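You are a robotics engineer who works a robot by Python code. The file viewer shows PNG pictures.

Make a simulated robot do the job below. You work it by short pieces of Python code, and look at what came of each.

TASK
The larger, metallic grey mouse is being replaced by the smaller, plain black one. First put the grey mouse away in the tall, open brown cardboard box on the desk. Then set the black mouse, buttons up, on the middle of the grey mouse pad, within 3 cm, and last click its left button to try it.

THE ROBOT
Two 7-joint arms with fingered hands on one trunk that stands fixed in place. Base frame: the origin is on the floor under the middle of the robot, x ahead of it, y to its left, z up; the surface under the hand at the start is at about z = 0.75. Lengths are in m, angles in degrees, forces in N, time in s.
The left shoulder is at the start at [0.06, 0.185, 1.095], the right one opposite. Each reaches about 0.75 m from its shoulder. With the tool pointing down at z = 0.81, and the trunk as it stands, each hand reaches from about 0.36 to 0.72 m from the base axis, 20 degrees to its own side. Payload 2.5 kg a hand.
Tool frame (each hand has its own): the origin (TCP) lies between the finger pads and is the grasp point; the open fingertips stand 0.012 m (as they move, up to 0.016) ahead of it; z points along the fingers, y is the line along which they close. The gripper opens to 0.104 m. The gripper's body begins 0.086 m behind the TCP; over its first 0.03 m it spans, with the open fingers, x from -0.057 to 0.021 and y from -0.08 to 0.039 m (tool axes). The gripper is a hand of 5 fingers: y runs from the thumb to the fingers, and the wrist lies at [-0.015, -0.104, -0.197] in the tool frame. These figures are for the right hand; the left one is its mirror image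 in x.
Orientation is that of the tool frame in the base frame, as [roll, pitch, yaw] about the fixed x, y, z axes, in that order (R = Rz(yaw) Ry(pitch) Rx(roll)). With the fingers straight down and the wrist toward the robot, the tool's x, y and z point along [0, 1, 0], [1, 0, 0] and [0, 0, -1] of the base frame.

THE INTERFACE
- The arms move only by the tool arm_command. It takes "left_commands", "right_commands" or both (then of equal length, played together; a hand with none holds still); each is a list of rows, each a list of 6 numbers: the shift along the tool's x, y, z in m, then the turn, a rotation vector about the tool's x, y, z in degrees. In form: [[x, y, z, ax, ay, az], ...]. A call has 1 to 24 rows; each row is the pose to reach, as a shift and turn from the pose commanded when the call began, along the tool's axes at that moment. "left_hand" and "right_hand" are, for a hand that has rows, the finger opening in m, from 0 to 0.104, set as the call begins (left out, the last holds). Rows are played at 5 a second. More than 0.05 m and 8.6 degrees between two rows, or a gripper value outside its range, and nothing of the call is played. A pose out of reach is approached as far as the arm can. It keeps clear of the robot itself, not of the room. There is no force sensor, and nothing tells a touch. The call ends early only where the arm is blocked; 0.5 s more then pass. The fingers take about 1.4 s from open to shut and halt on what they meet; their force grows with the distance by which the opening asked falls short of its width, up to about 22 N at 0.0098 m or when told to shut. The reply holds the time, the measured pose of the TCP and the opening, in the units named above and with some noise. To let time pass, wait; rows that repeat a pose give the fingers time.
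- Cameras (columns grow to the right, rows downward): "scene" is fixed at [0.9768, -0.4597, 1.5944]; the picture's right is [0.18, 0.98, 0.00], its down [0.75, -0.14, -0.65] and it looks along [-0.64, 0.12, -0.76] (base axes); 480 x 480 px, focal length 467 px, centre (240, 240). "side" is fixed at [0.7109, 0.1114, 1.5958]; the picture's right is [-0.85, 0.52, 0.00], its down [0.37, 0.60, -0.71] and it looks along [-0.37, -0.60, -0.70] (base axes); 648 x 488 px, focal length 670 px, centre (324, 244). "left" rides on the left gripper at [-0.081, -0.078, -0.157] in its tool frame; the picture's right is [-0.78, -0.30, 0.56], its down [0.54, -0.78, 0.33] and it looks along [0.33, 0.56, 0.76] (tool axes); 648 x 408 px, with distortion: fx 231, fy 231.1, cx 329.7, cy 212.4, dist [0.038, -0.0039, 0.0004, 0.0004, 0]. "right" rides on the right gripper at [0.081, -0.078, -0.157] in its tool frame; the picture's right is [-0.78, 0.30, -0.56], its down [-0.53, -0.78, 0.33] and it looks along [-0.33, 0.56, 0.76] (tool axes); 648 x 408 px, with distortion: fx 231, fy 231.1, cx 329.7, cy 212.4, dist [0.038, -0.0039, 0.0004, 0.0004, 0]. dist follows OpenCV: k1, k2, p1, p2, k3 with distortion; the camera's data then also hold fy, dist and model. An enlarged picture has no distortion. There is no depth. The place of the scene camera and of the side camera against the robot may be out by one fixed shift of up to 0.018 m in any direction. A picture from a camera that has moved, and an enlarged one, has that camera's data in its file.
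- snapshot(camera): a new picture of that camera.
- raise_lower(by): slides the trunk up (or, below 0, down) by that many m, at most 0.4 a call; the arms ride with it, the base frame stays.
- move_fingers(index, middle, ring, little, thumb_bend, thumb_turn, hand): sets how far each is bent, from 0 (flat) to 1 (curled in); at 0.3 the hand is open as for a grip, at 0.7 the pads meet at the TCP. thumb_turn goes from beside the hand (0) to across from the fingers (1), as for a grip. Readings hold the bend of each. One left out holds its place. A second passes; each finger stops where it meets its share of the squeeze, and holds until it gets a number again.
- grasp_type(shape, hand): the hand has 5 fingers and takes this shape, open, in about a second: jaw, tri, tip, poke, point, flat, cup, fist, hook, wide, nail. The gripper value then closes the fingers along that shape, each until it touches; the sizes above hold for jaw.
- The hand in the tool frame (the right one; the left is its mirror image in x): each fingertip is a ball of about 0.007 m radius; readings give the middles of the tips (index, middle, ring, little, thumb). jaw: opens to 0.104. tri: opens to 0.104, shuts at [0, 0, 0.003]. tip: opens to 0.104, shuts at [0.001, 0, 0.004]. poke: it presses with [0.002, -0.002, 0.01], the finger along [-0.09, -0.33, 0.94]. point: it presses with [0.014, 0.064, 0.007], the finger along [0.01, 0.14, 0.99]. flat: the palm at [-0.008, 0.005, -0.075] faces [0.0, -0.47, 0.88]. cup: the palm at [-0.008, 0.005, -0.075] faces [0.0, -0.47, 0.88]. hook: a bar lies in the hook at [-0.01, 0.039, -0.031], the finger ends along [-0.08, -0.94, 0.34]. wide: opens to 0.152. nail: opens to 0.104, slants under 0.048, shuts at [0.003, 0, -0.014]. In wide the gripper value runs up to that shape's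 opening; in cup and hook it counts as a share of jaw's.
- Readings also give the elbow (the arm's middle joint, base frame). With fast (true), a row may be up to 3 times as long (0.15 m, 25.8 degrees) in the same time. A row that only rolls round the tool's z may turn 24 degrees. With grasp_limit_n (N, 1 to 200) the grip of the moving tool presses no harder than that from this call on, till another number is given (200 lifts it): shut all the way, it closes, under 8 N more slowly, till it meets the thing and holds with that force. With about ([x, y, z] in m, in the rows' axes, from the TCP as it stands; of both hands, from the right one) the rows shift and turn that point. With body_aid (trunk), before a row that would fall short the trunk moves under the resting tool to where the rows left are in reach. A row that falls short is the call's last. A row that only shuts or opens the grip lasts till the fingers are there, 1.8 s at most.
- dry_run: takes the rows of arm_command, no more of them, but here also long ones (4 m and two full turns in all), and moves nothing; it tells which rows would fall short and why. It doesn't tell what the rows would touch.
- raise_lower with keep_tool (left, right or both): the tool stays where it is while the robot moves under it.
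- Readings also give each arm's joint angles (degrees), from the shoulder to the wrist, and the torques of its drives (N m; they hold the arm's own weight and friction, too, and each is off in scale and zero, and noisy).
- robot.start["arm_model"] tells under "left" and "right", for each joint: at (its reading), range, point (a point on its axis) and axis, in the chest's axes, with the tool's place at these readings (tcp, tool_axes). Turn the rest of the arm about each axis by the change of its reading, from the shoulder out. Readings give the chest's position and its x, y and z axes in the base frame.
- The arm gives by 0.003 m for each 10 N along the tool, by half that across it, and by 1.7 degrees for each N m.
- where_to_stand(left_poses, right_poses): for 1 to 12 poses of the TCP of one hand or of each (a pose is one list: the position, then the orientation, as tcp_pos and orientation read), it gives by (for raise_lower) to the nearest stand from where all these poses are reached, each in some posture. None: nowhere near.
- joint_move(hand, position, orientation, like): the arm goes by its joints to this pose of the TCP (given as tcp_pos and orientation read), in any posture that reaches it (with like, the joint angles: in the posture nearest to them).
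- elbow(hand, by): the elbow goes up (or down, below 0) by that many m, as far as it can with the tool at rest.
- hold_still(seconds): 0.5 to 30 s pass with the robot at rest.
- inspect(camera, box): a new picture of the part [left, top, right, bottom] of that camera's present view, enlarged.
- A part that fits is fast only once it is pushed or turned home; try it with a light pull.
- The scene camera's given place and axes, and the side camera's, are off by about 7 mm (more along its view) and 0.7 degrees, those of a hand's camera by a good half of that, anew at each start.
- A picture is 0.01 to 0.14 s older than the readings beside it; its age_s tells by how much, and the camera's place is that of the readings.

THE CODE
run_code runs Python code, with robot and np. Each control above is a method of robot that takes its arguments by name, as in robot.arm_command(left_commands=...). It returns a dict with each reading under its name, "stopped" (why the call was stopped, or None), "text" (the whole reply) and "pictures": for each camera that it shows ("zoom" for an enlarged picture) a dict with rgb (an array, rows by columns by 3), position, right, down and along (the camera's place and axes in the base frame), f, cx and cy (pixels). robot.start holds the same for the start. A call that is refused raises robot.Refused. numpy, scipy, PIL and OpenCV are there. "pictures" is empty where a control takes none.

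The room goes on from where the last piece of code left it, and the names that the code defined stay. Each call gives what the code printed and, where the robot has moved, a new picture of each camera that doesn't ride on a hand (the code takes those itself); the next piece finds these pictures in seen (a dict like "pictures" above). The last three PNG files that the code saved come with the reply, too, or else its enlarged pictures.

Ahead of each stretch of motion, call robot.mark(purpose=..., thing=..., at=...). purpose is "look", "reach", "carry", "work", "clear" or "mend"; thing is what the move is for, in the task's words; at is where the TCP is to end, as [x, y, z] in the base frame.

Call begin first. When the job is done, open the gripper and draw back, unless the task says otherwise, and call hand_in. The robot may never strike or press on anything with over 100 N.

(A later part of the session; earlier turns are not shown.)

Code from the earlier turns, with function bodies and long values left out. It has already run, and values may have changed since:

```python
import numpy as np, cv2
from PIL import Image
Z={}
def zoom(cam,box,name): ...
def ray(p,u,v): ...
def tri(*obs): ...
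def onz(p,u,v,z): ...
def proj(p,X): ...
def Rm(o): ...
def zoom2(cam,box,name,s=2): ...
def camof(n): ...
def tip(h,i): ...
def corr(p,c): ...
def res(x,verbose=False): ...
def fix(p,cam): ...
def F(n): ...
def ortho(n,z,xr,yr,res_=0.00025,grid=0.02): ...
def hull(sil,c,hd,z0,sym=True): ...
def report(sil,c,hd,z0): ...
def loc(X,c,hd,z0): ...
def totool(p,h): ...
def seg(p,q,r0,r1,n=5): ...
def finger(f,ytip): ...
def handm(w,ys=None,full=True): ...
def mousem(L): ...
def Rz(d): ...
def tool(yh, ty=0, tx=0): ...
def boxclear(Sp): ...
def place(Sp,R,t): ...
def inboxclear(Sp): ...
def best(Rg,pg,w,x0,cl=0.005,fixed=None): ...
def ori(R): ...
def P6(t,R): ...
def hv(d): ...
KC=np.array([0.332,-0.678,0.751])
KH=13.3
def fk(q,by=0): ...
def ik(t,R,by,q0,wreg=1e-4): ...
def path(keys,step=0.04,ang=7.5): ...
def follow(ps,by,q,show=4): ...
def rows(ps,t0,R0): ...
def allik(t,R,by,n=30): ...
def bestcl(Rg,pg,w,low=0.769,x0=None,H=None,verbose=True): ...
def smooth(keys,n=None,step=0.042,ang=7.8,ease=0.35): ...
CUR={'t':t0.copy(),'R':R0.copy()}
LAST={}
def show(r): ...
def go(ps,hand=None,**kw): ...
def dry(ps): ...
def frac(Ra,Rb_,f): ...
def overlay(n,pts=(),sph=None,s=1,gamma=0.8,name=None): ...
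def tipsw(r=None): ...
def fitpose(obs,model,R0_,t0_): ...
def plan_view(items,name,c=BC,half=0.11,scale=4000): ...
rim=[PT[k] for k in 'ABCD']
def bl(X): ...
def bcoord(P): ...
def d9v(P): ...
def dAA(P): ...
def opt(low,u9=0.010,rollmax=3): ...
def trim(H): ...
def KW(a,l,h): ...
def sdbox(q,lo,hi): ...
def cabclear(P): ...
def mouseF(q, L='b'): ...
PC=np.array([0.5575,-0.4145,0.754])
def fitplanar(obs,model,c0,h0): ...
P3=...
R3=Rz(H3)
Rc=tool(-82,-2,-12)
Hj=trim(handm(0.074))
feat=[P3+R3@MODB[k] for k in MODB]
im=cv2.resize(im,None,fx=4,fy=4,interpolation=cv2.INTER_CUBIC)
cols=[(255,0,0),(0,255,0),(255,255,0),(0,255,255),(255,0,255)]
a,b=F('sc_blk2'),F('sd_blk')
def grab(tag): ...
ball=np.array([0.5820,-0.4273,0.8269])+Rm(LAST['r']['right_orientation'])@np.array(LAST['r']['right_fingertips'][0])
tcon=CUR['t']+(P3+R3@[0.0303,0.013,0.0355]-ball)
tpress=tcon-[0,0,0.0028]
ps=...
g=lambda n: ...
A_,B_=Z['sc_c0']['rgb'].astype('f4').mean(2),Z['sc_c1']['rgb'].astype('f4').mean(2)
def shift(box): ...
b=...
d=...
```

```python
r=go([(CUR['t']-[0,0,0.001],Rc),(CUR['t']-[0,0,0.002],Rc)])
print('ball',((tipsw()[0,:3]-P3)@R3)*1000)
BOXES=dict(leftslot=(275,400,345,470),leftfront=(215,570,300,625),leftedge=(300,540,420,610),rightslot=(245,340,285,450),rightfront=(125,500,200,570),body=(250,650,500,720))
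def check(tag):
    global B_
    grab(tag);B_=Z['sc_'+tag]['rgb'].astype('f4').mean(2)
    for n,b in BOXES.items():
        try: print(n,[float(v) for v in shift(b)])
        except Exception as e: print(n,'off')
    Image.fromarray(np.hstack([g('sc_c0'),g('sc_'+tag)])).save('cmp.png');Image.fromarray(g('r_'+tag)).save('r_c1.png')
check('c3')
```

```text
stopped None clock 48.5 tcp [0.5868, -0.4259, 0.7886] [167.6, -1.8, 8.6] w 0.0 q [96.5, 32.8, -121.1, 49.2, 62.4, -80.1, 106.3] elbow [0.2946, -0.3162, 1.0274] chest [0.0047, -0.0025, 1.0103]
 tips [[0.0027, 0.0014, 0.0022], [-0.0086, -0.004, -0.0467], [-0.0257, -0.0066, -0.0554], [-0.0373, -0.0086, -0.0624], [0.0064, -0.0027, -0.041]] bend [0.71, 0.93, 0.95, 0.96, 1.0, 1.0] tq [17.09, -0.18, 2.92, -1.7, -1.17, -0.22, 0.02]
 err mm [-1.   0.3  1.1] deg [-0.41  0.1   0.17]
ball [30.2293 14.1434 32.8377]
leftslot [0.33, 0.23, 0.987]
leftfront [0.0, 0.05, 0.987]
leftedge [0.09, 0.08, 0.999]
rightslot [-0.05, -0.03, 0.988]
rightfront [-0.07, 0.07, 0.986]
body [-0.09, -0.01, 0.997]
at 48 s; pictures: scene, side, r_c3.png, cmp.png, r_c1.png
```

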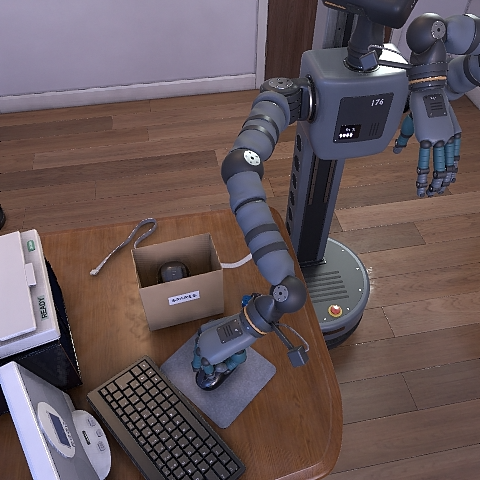

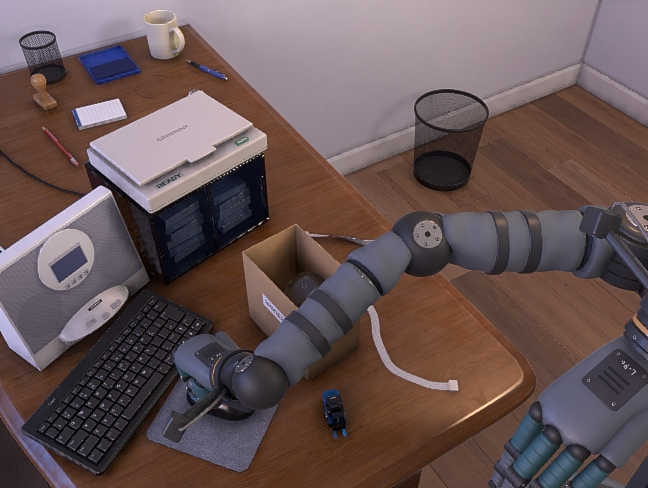

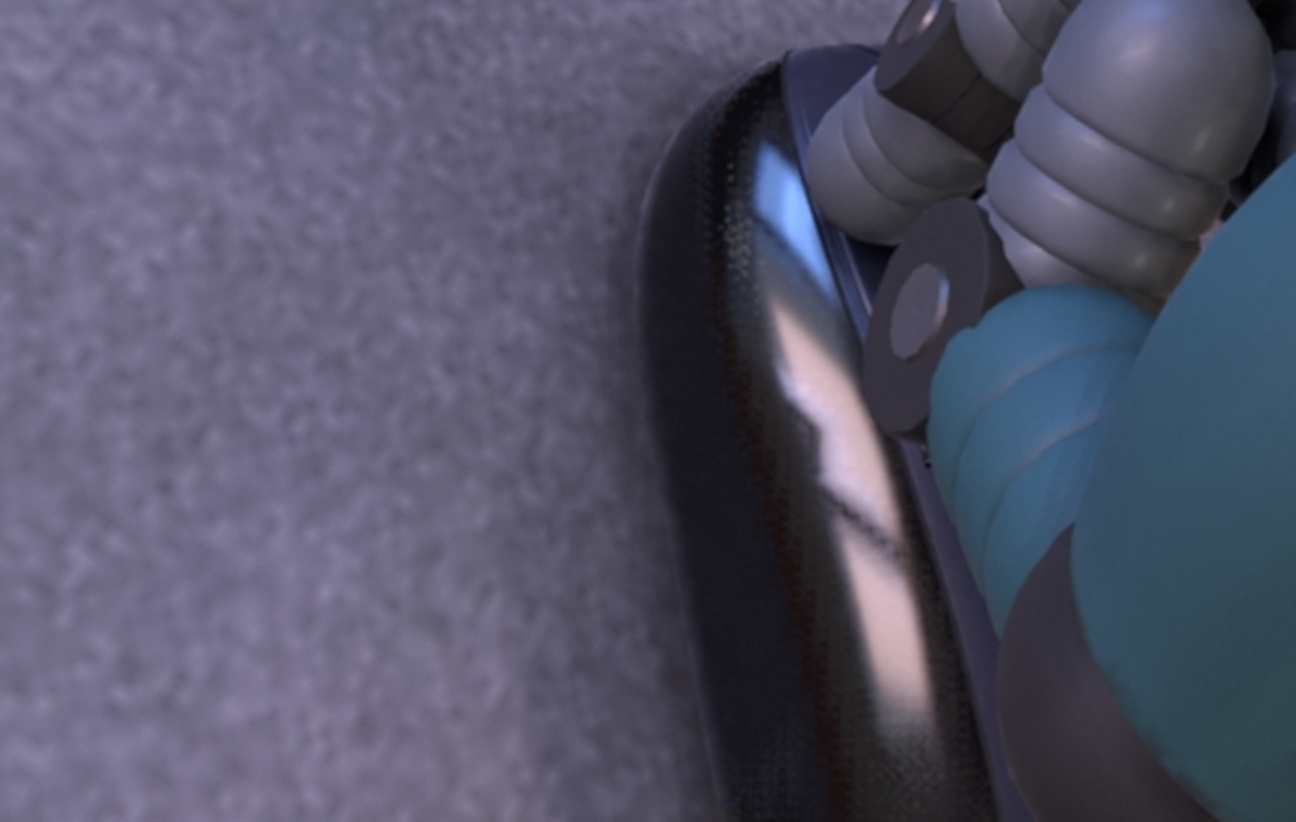

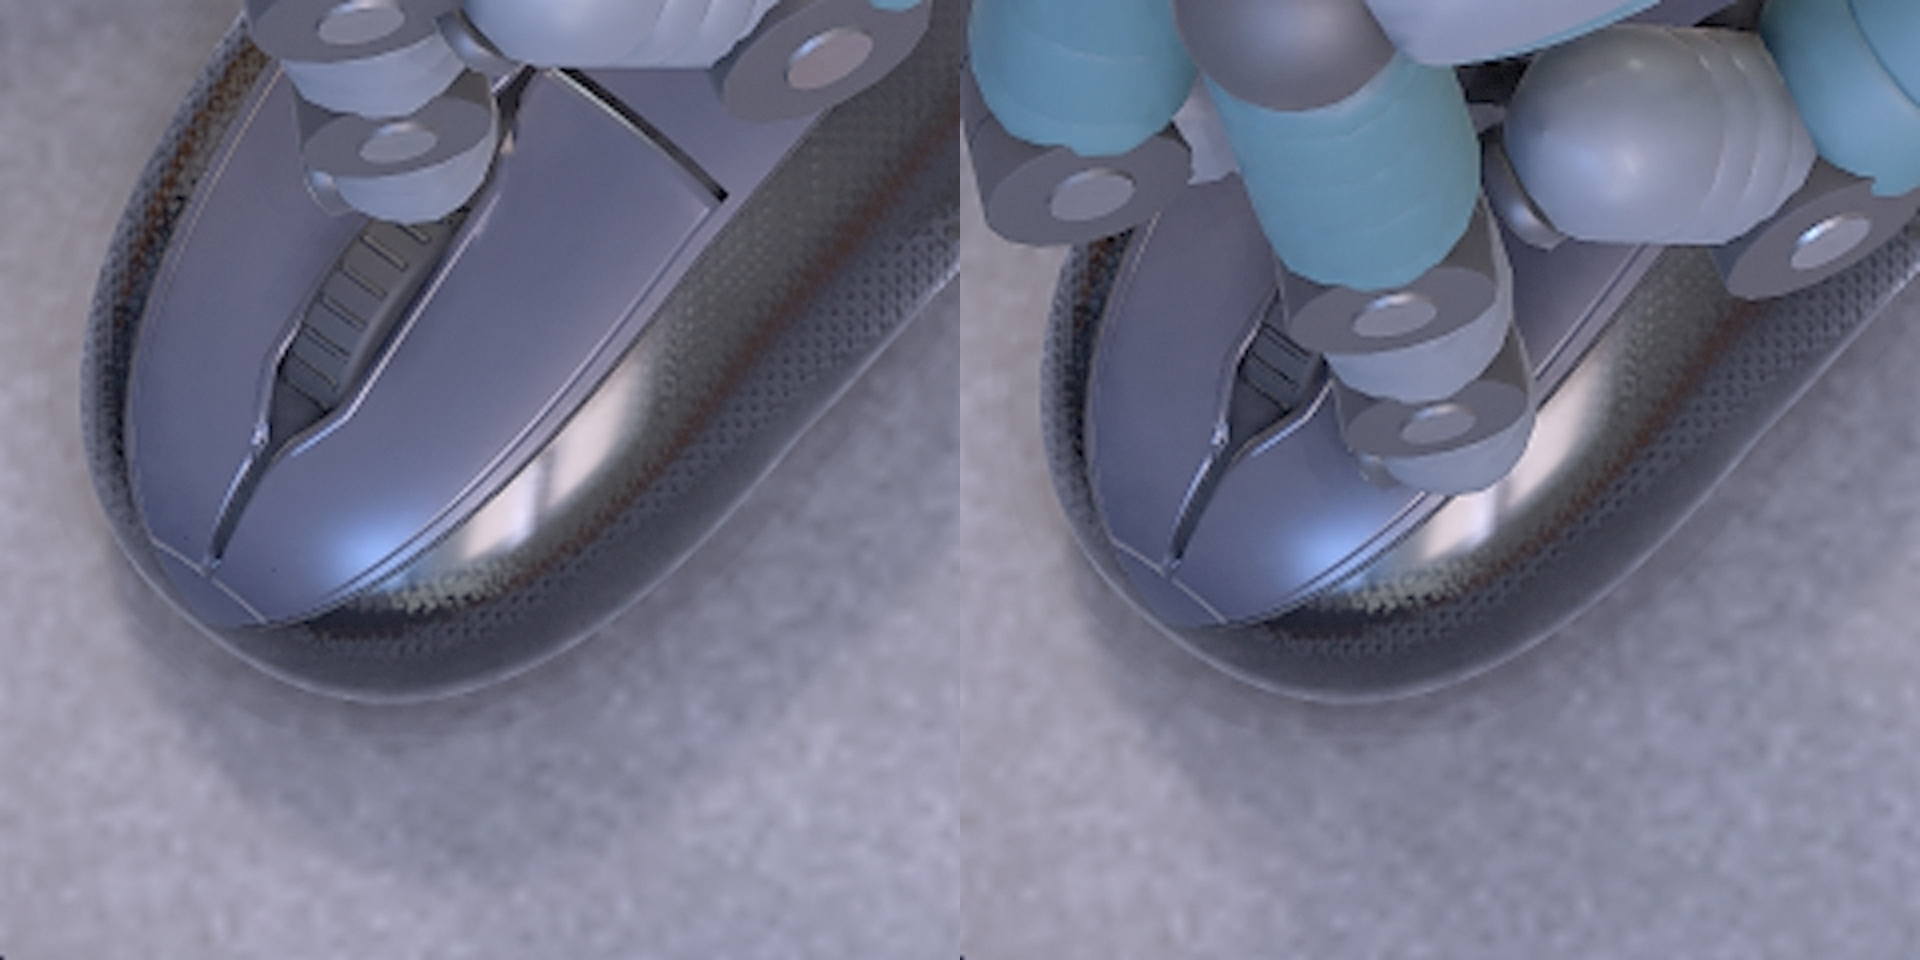

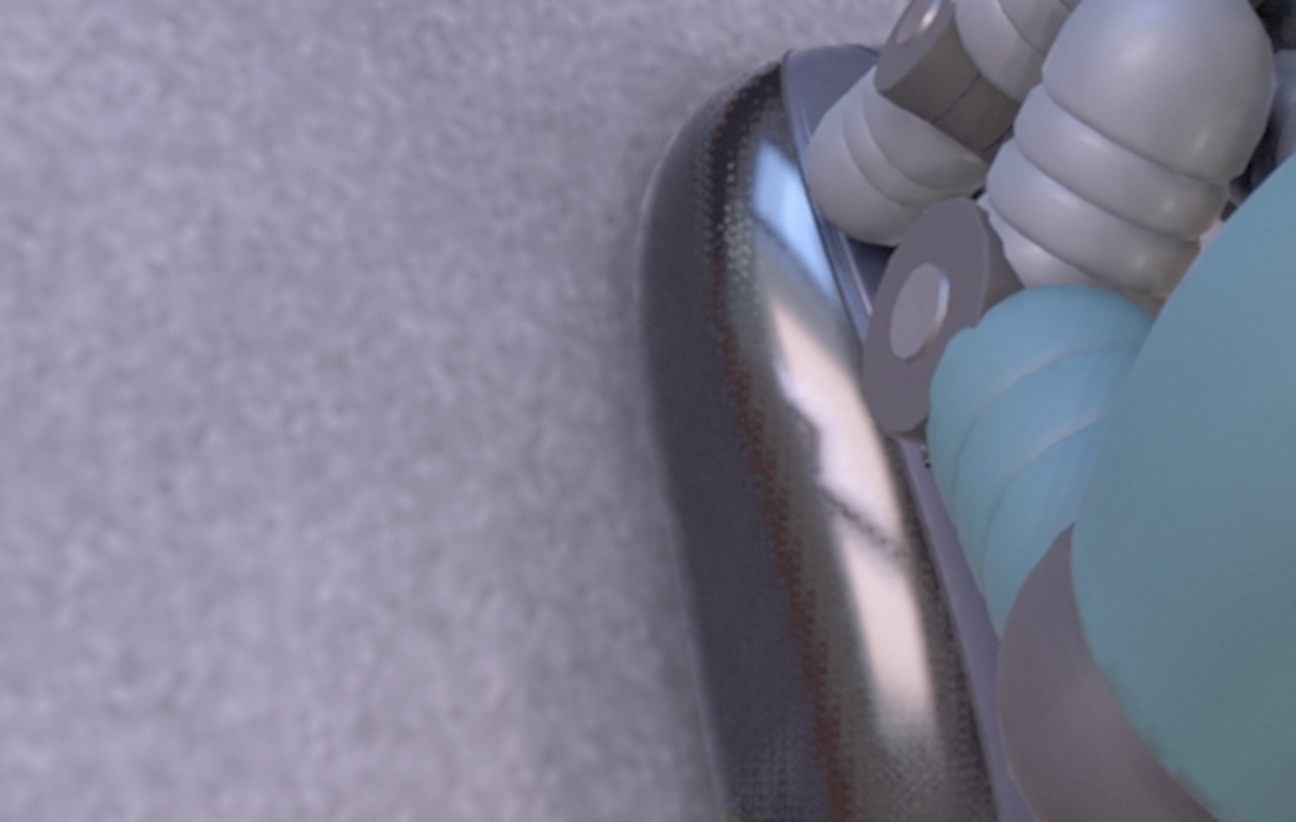

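```python
def grab(tag):
    for cam,box,n in(('scene',[192,362,232,402],'sc_'+tag),('right',[250,240,350,330],'r_'+tag)):
        p=dict(robot.inspect(camera=cam,box=box)['pictures']['zoom']);p['rgb']=cv2.resize(p['rgb'],None,fx=2,fy=2,interpolation=cv2.INTER_CUBIC);p['f']*=2;p['cx']*=2;p['cy']*=2;Z[n]=p
sh=R3@[0,-0.0006,0]
r=go([(CUR['t']+sh/2-[0,0,0.0015],Rc),(CUR['t']+sh-[0,0,0.003],Rc)])
print('ball',((tipsw()[0,:3]-P3)@R3)*1000)
check('c4')
```

```text
stopped None clock 49.1 tcp [0.5879, -0.4271, 0.7875] [167.5, -2.0, 8.5] w 0.0 q [96.1, 32.5, -121.0, 48.5, 62.3, -79.8, 106.2] elbow [0.299, -0.3159, 1.0245] chest [0.0044, -0.0021, 1.0104]
 tips [[0.0017, 0.0017, 0.0029], [-0.0086, -0.004, -0.0467], [-0.0257, -0.0066, -0.0554], [-0.0373, -0.0086, -0.0624], [0.0064, -0.0027, -0.041]] bend [0.71, 0.93, 0.95, 0.96, 1.0, 1.0] tq [14.63, -0.88, 2.67, -1.59, -0.53, -0.35, -0.06]
 err mm [ 0.5 -0.5  3. ] deg [-0.48 -0.12  0.07]
ball [31.6619 13.0487 31.0975]
leftslot [1.67, -4.08, 0.939]
leftfront [-2.31, 1.97, 0.504]
leftedge [-0.03, -8.03, 0.939]
rightslot [-3.57, -4.57, 0.921]
rightfront [-3.66, -7.29, 0.893]
body [-2.13, -5.65, 0.982]
at 49 s; pictures: scene, side, cmp.png, r_c1.png
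```

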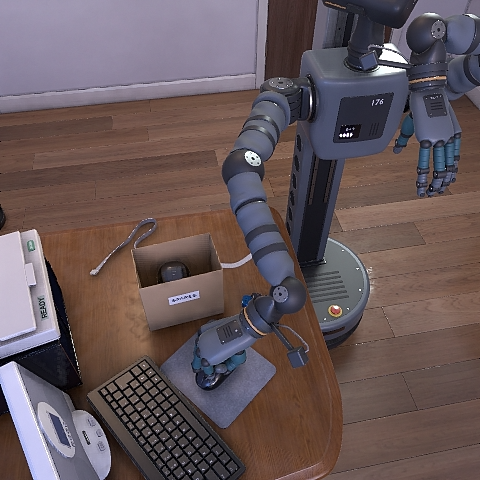

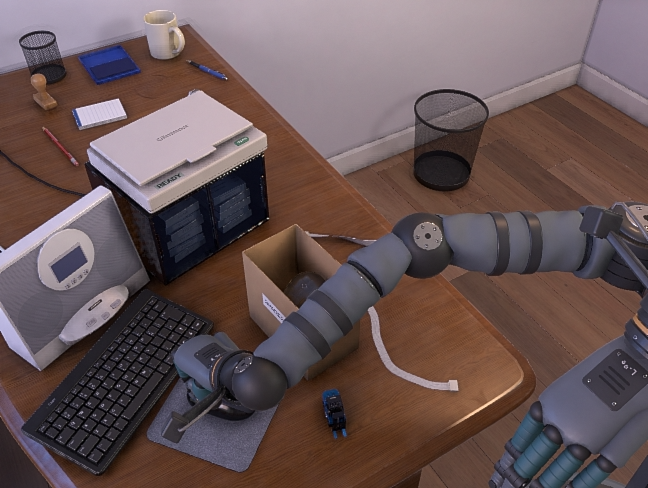

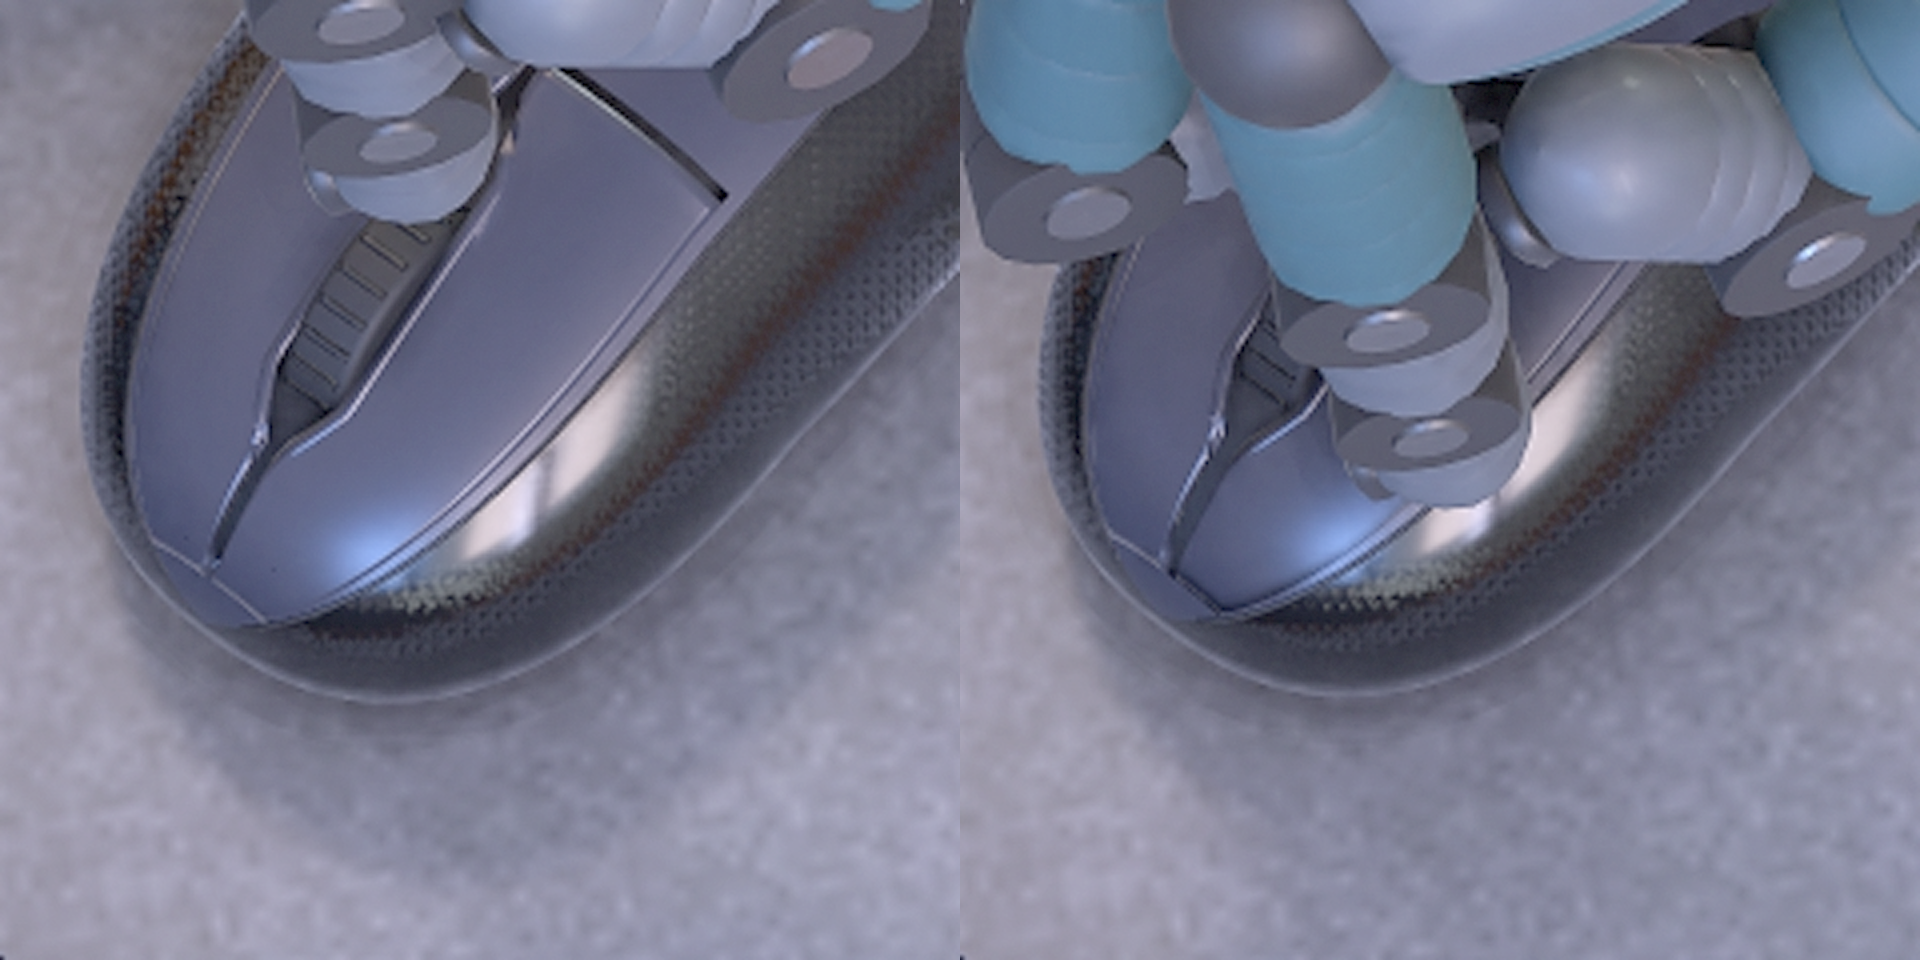

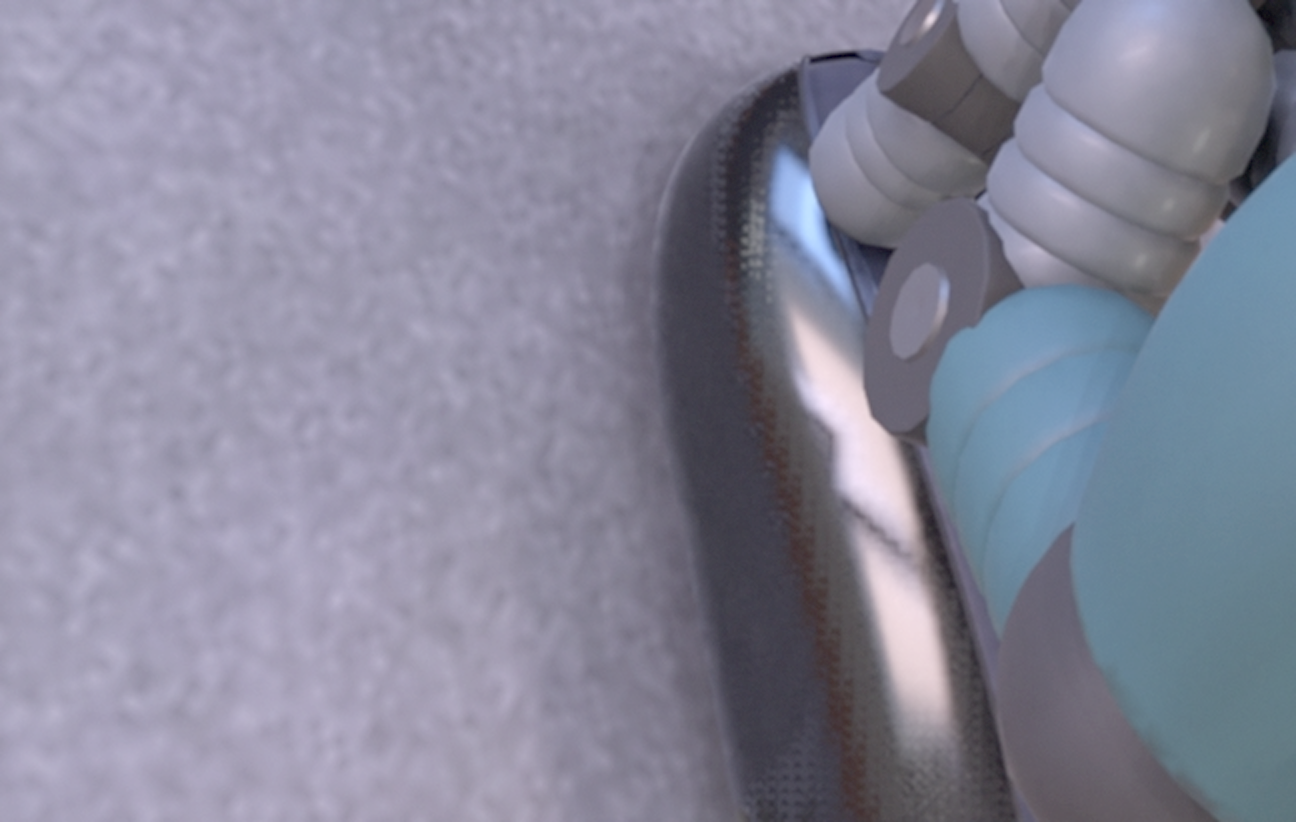

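```python
tend=np.array([0.53,-0.345,0.965])
robot.mark(purpose='clear',thing='black mouse',at=[float(v) for v in tend])
t1=CUR['t']+[0,0,0.012]
ps=[(t1,Rc)]+smooth([(t1,Rc),(t1+[-0.004,0.005,0.055],Rc),(tend,Rc)],n=8,ease=0.6)
print(min(boxclear(place(Hj,R,t))[0].min() for t,R in ps))
d=robot.dry_run(right_commands=rows(ps,CUR['t'],CUR['R']))['text'];print(d)
if d.startswith('every row'):
    r=go(ps)
    r=robot.grasp_type(shape='jaw',hand='right');show(r)
    check('c5')
    zoom2('scene',[115,215,295,435],'sc_f');overlay('sc_f',rim+[PC]+feat,gamma=0.7)
```

```text
rows 8 max step 0.032 0.0
0.08871049768569267
every row is in reach
right fingertips at the last pose, as now bent (base frame): [[0.531, -0.346, 0.962], [0.516, -0.332, 1.009], [0.5, -0.33, 1.016], [0.487, -0.329, 1.022], [0.532, -0.332, 1.004]]
stopped None clock 51.9 tcp [0.5303, -0.3438, 0.965] [167.5, -1.9, 8.6] w 0.0 q [121.6, 35.6, -116.1, 74.6, 68.6, -107.9, 107.4] elbow [0.2601, -0.3281, 1.1239] chest [0.0036, -0.0015, 1.0121]
 tips [[0.0017, 0.0017, 0.0029], [-0.0086, -0.004, -0.0467], [-0.0257, -0.0066, -0.0554], [-0.0373, -0.0086, -0.0624], [0.0064, -0.0027, -0.041]] bend [0.71, 0.93, 0.95, 0.96, 1.0, 1.0] tq [15.15, -2.75, 4.36, -1.99, -1.15, -0.24, 0.04]
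 err mm [0.3 1.2 0. ] deg [-0.5  -0.02  0.17]
stopped None clock 52.8 tcp [0.5303, -0.344, 0.9649] [167.6, -2.0, 8.7] w 0.0965 q [121.6, 35.7, -116.1, 74.6, 68.6, -107.8, 107.4] elbow [0.2601, -0.3281, 1.1239] chest [0.0036, -0.0015, 1.0121]
 tips [[0.0054, 0.0541, 0.004], [-0.0117, 0.0563, 0.0051], [-0.0279, 0.0545, 0.0022], [-0.0433, 0.0494, -0.0157], [0.001, -0.0556, 0.0028]] bend [0.33, 0.32, 0.34, 0.4, 0.33, 0.97] tq [16.1, -2.18, 4.12, -1.8, -1.34, -0.35, -0.04]
 err mm [ 0.3  1.  -0.1] deg [-0.38 -0.1   0.27]
leftslot off
leftfront off
leftedge off
rightslot off
rightfront off
body off
at 55 s; pictures: scene, side, cmp.png, r_c1.png, sc_f.png
```

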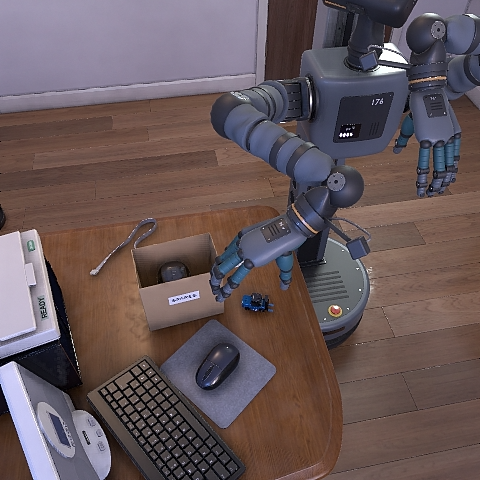

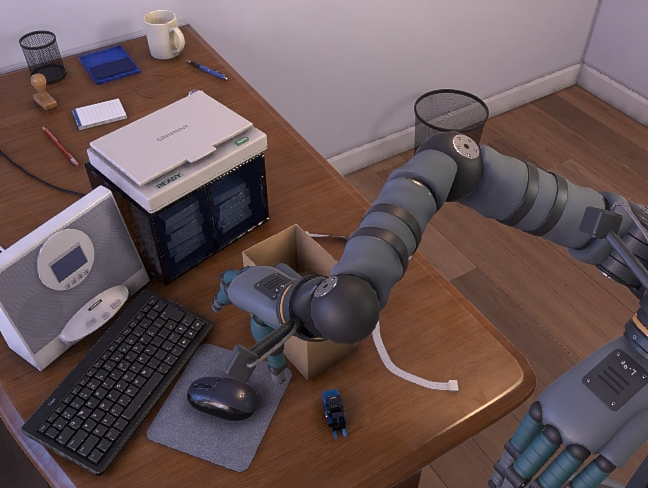

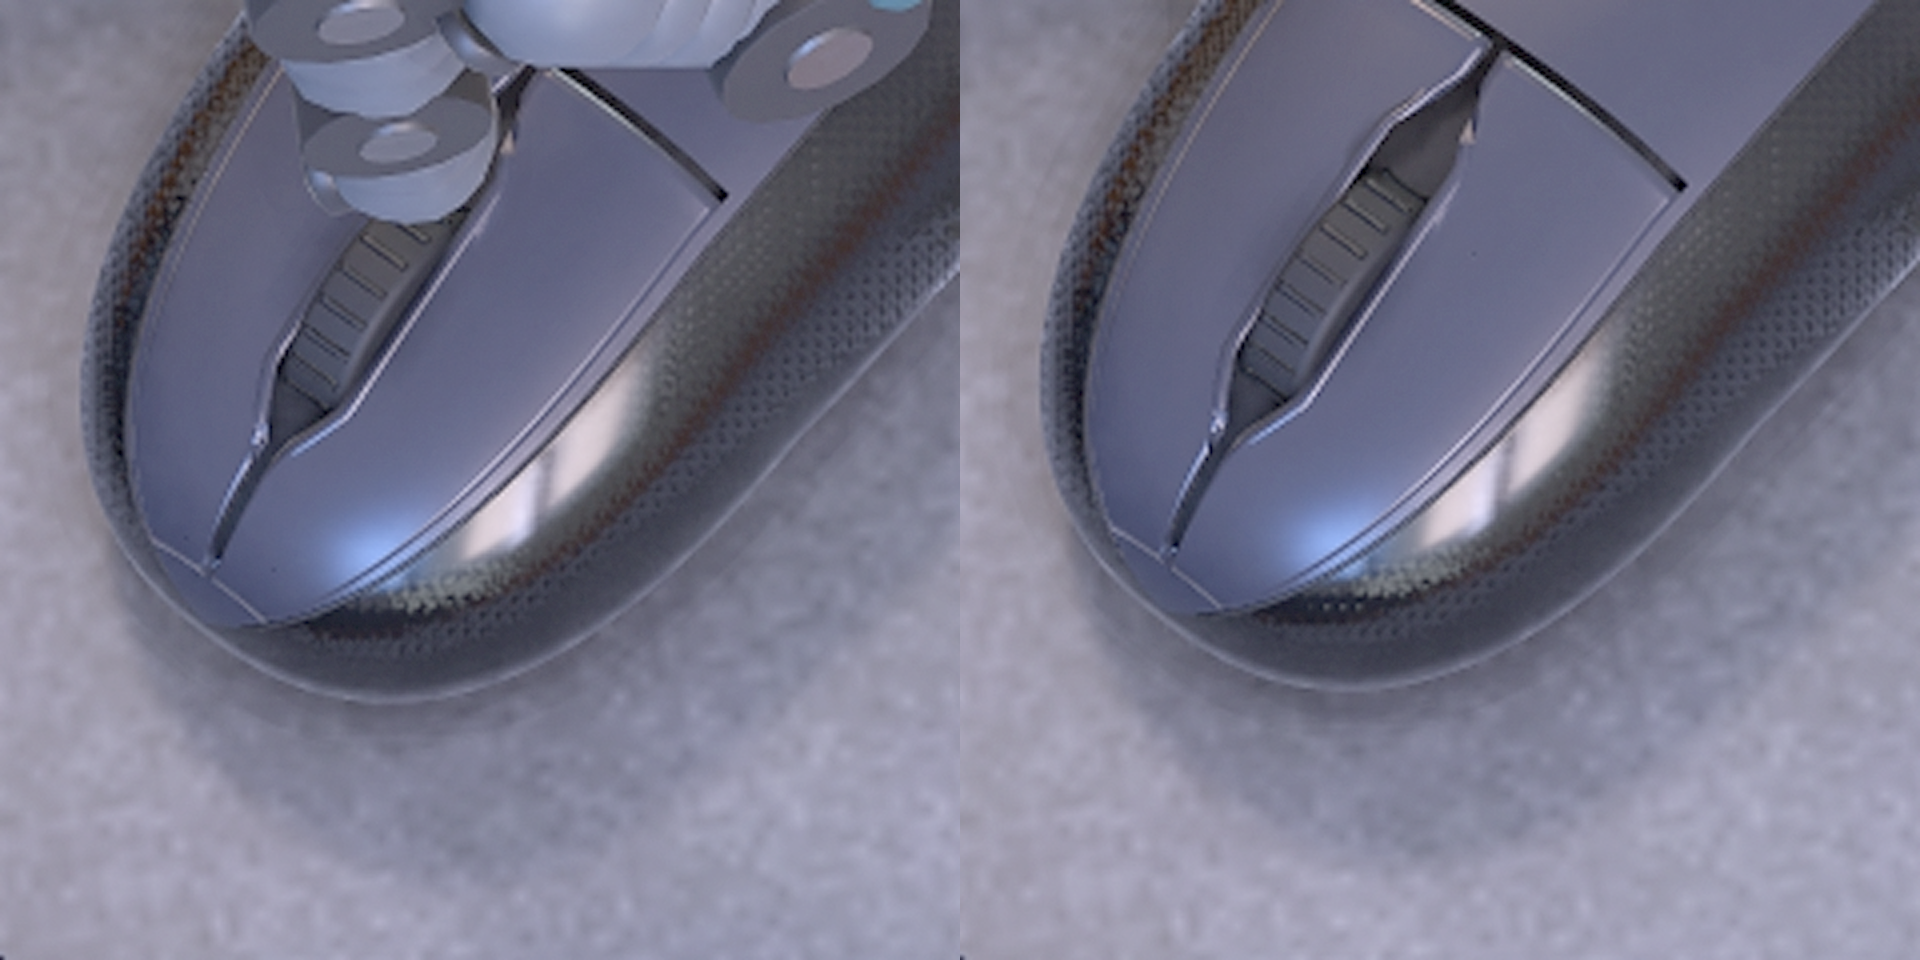

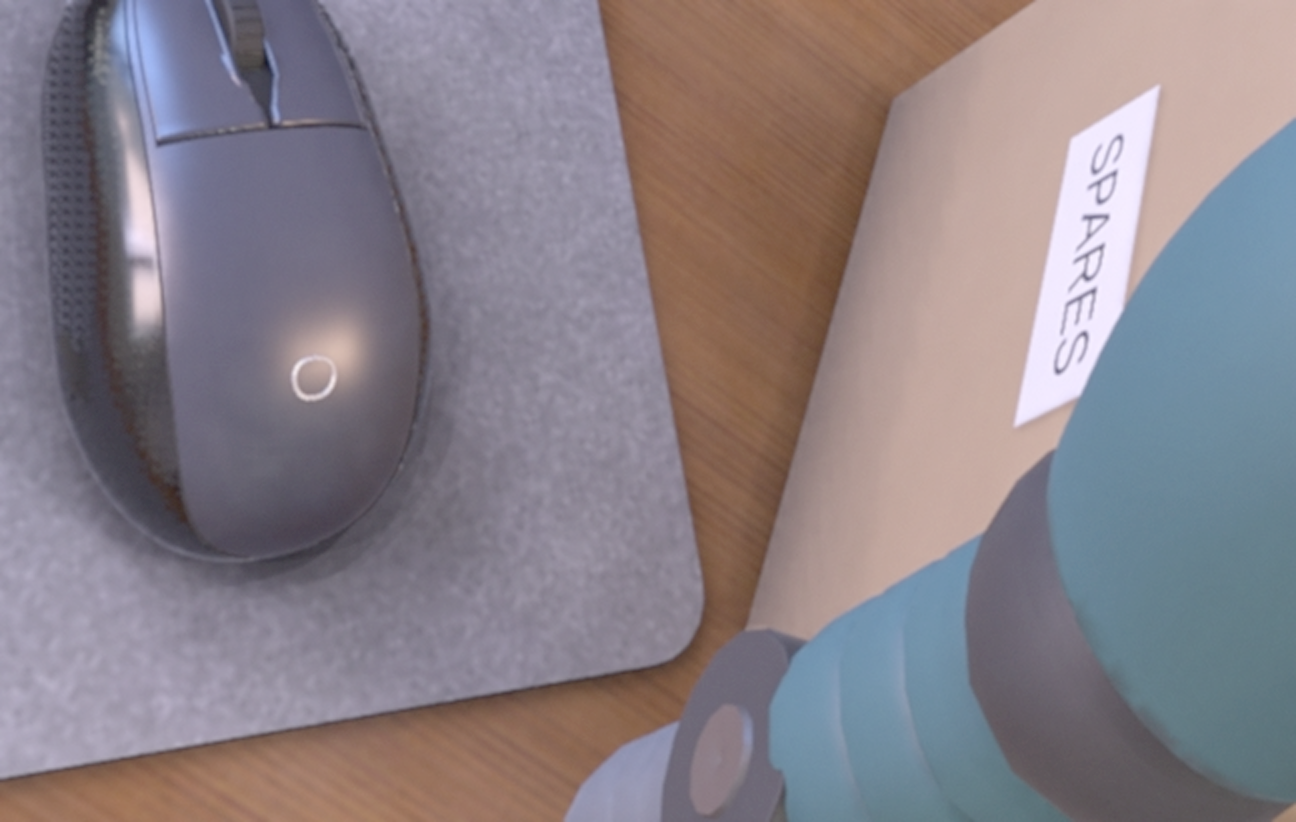

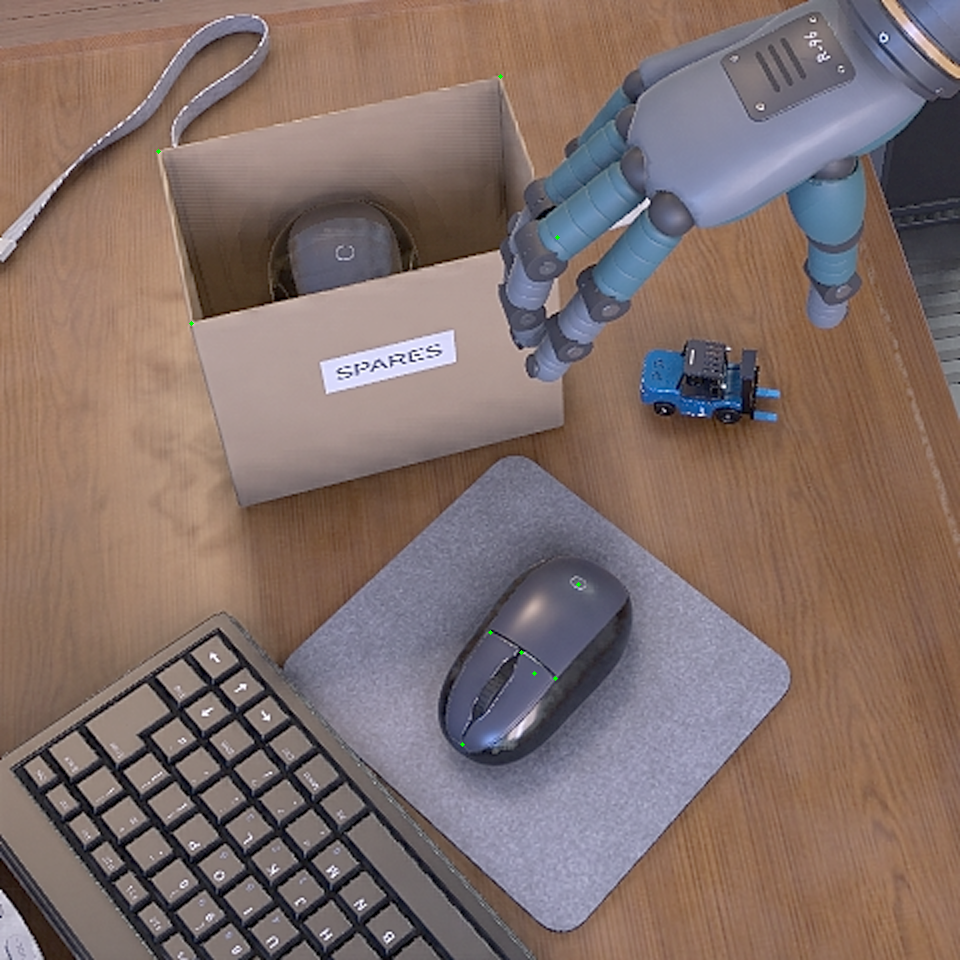

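Request:
hand_in()

```text
Handed in.
```

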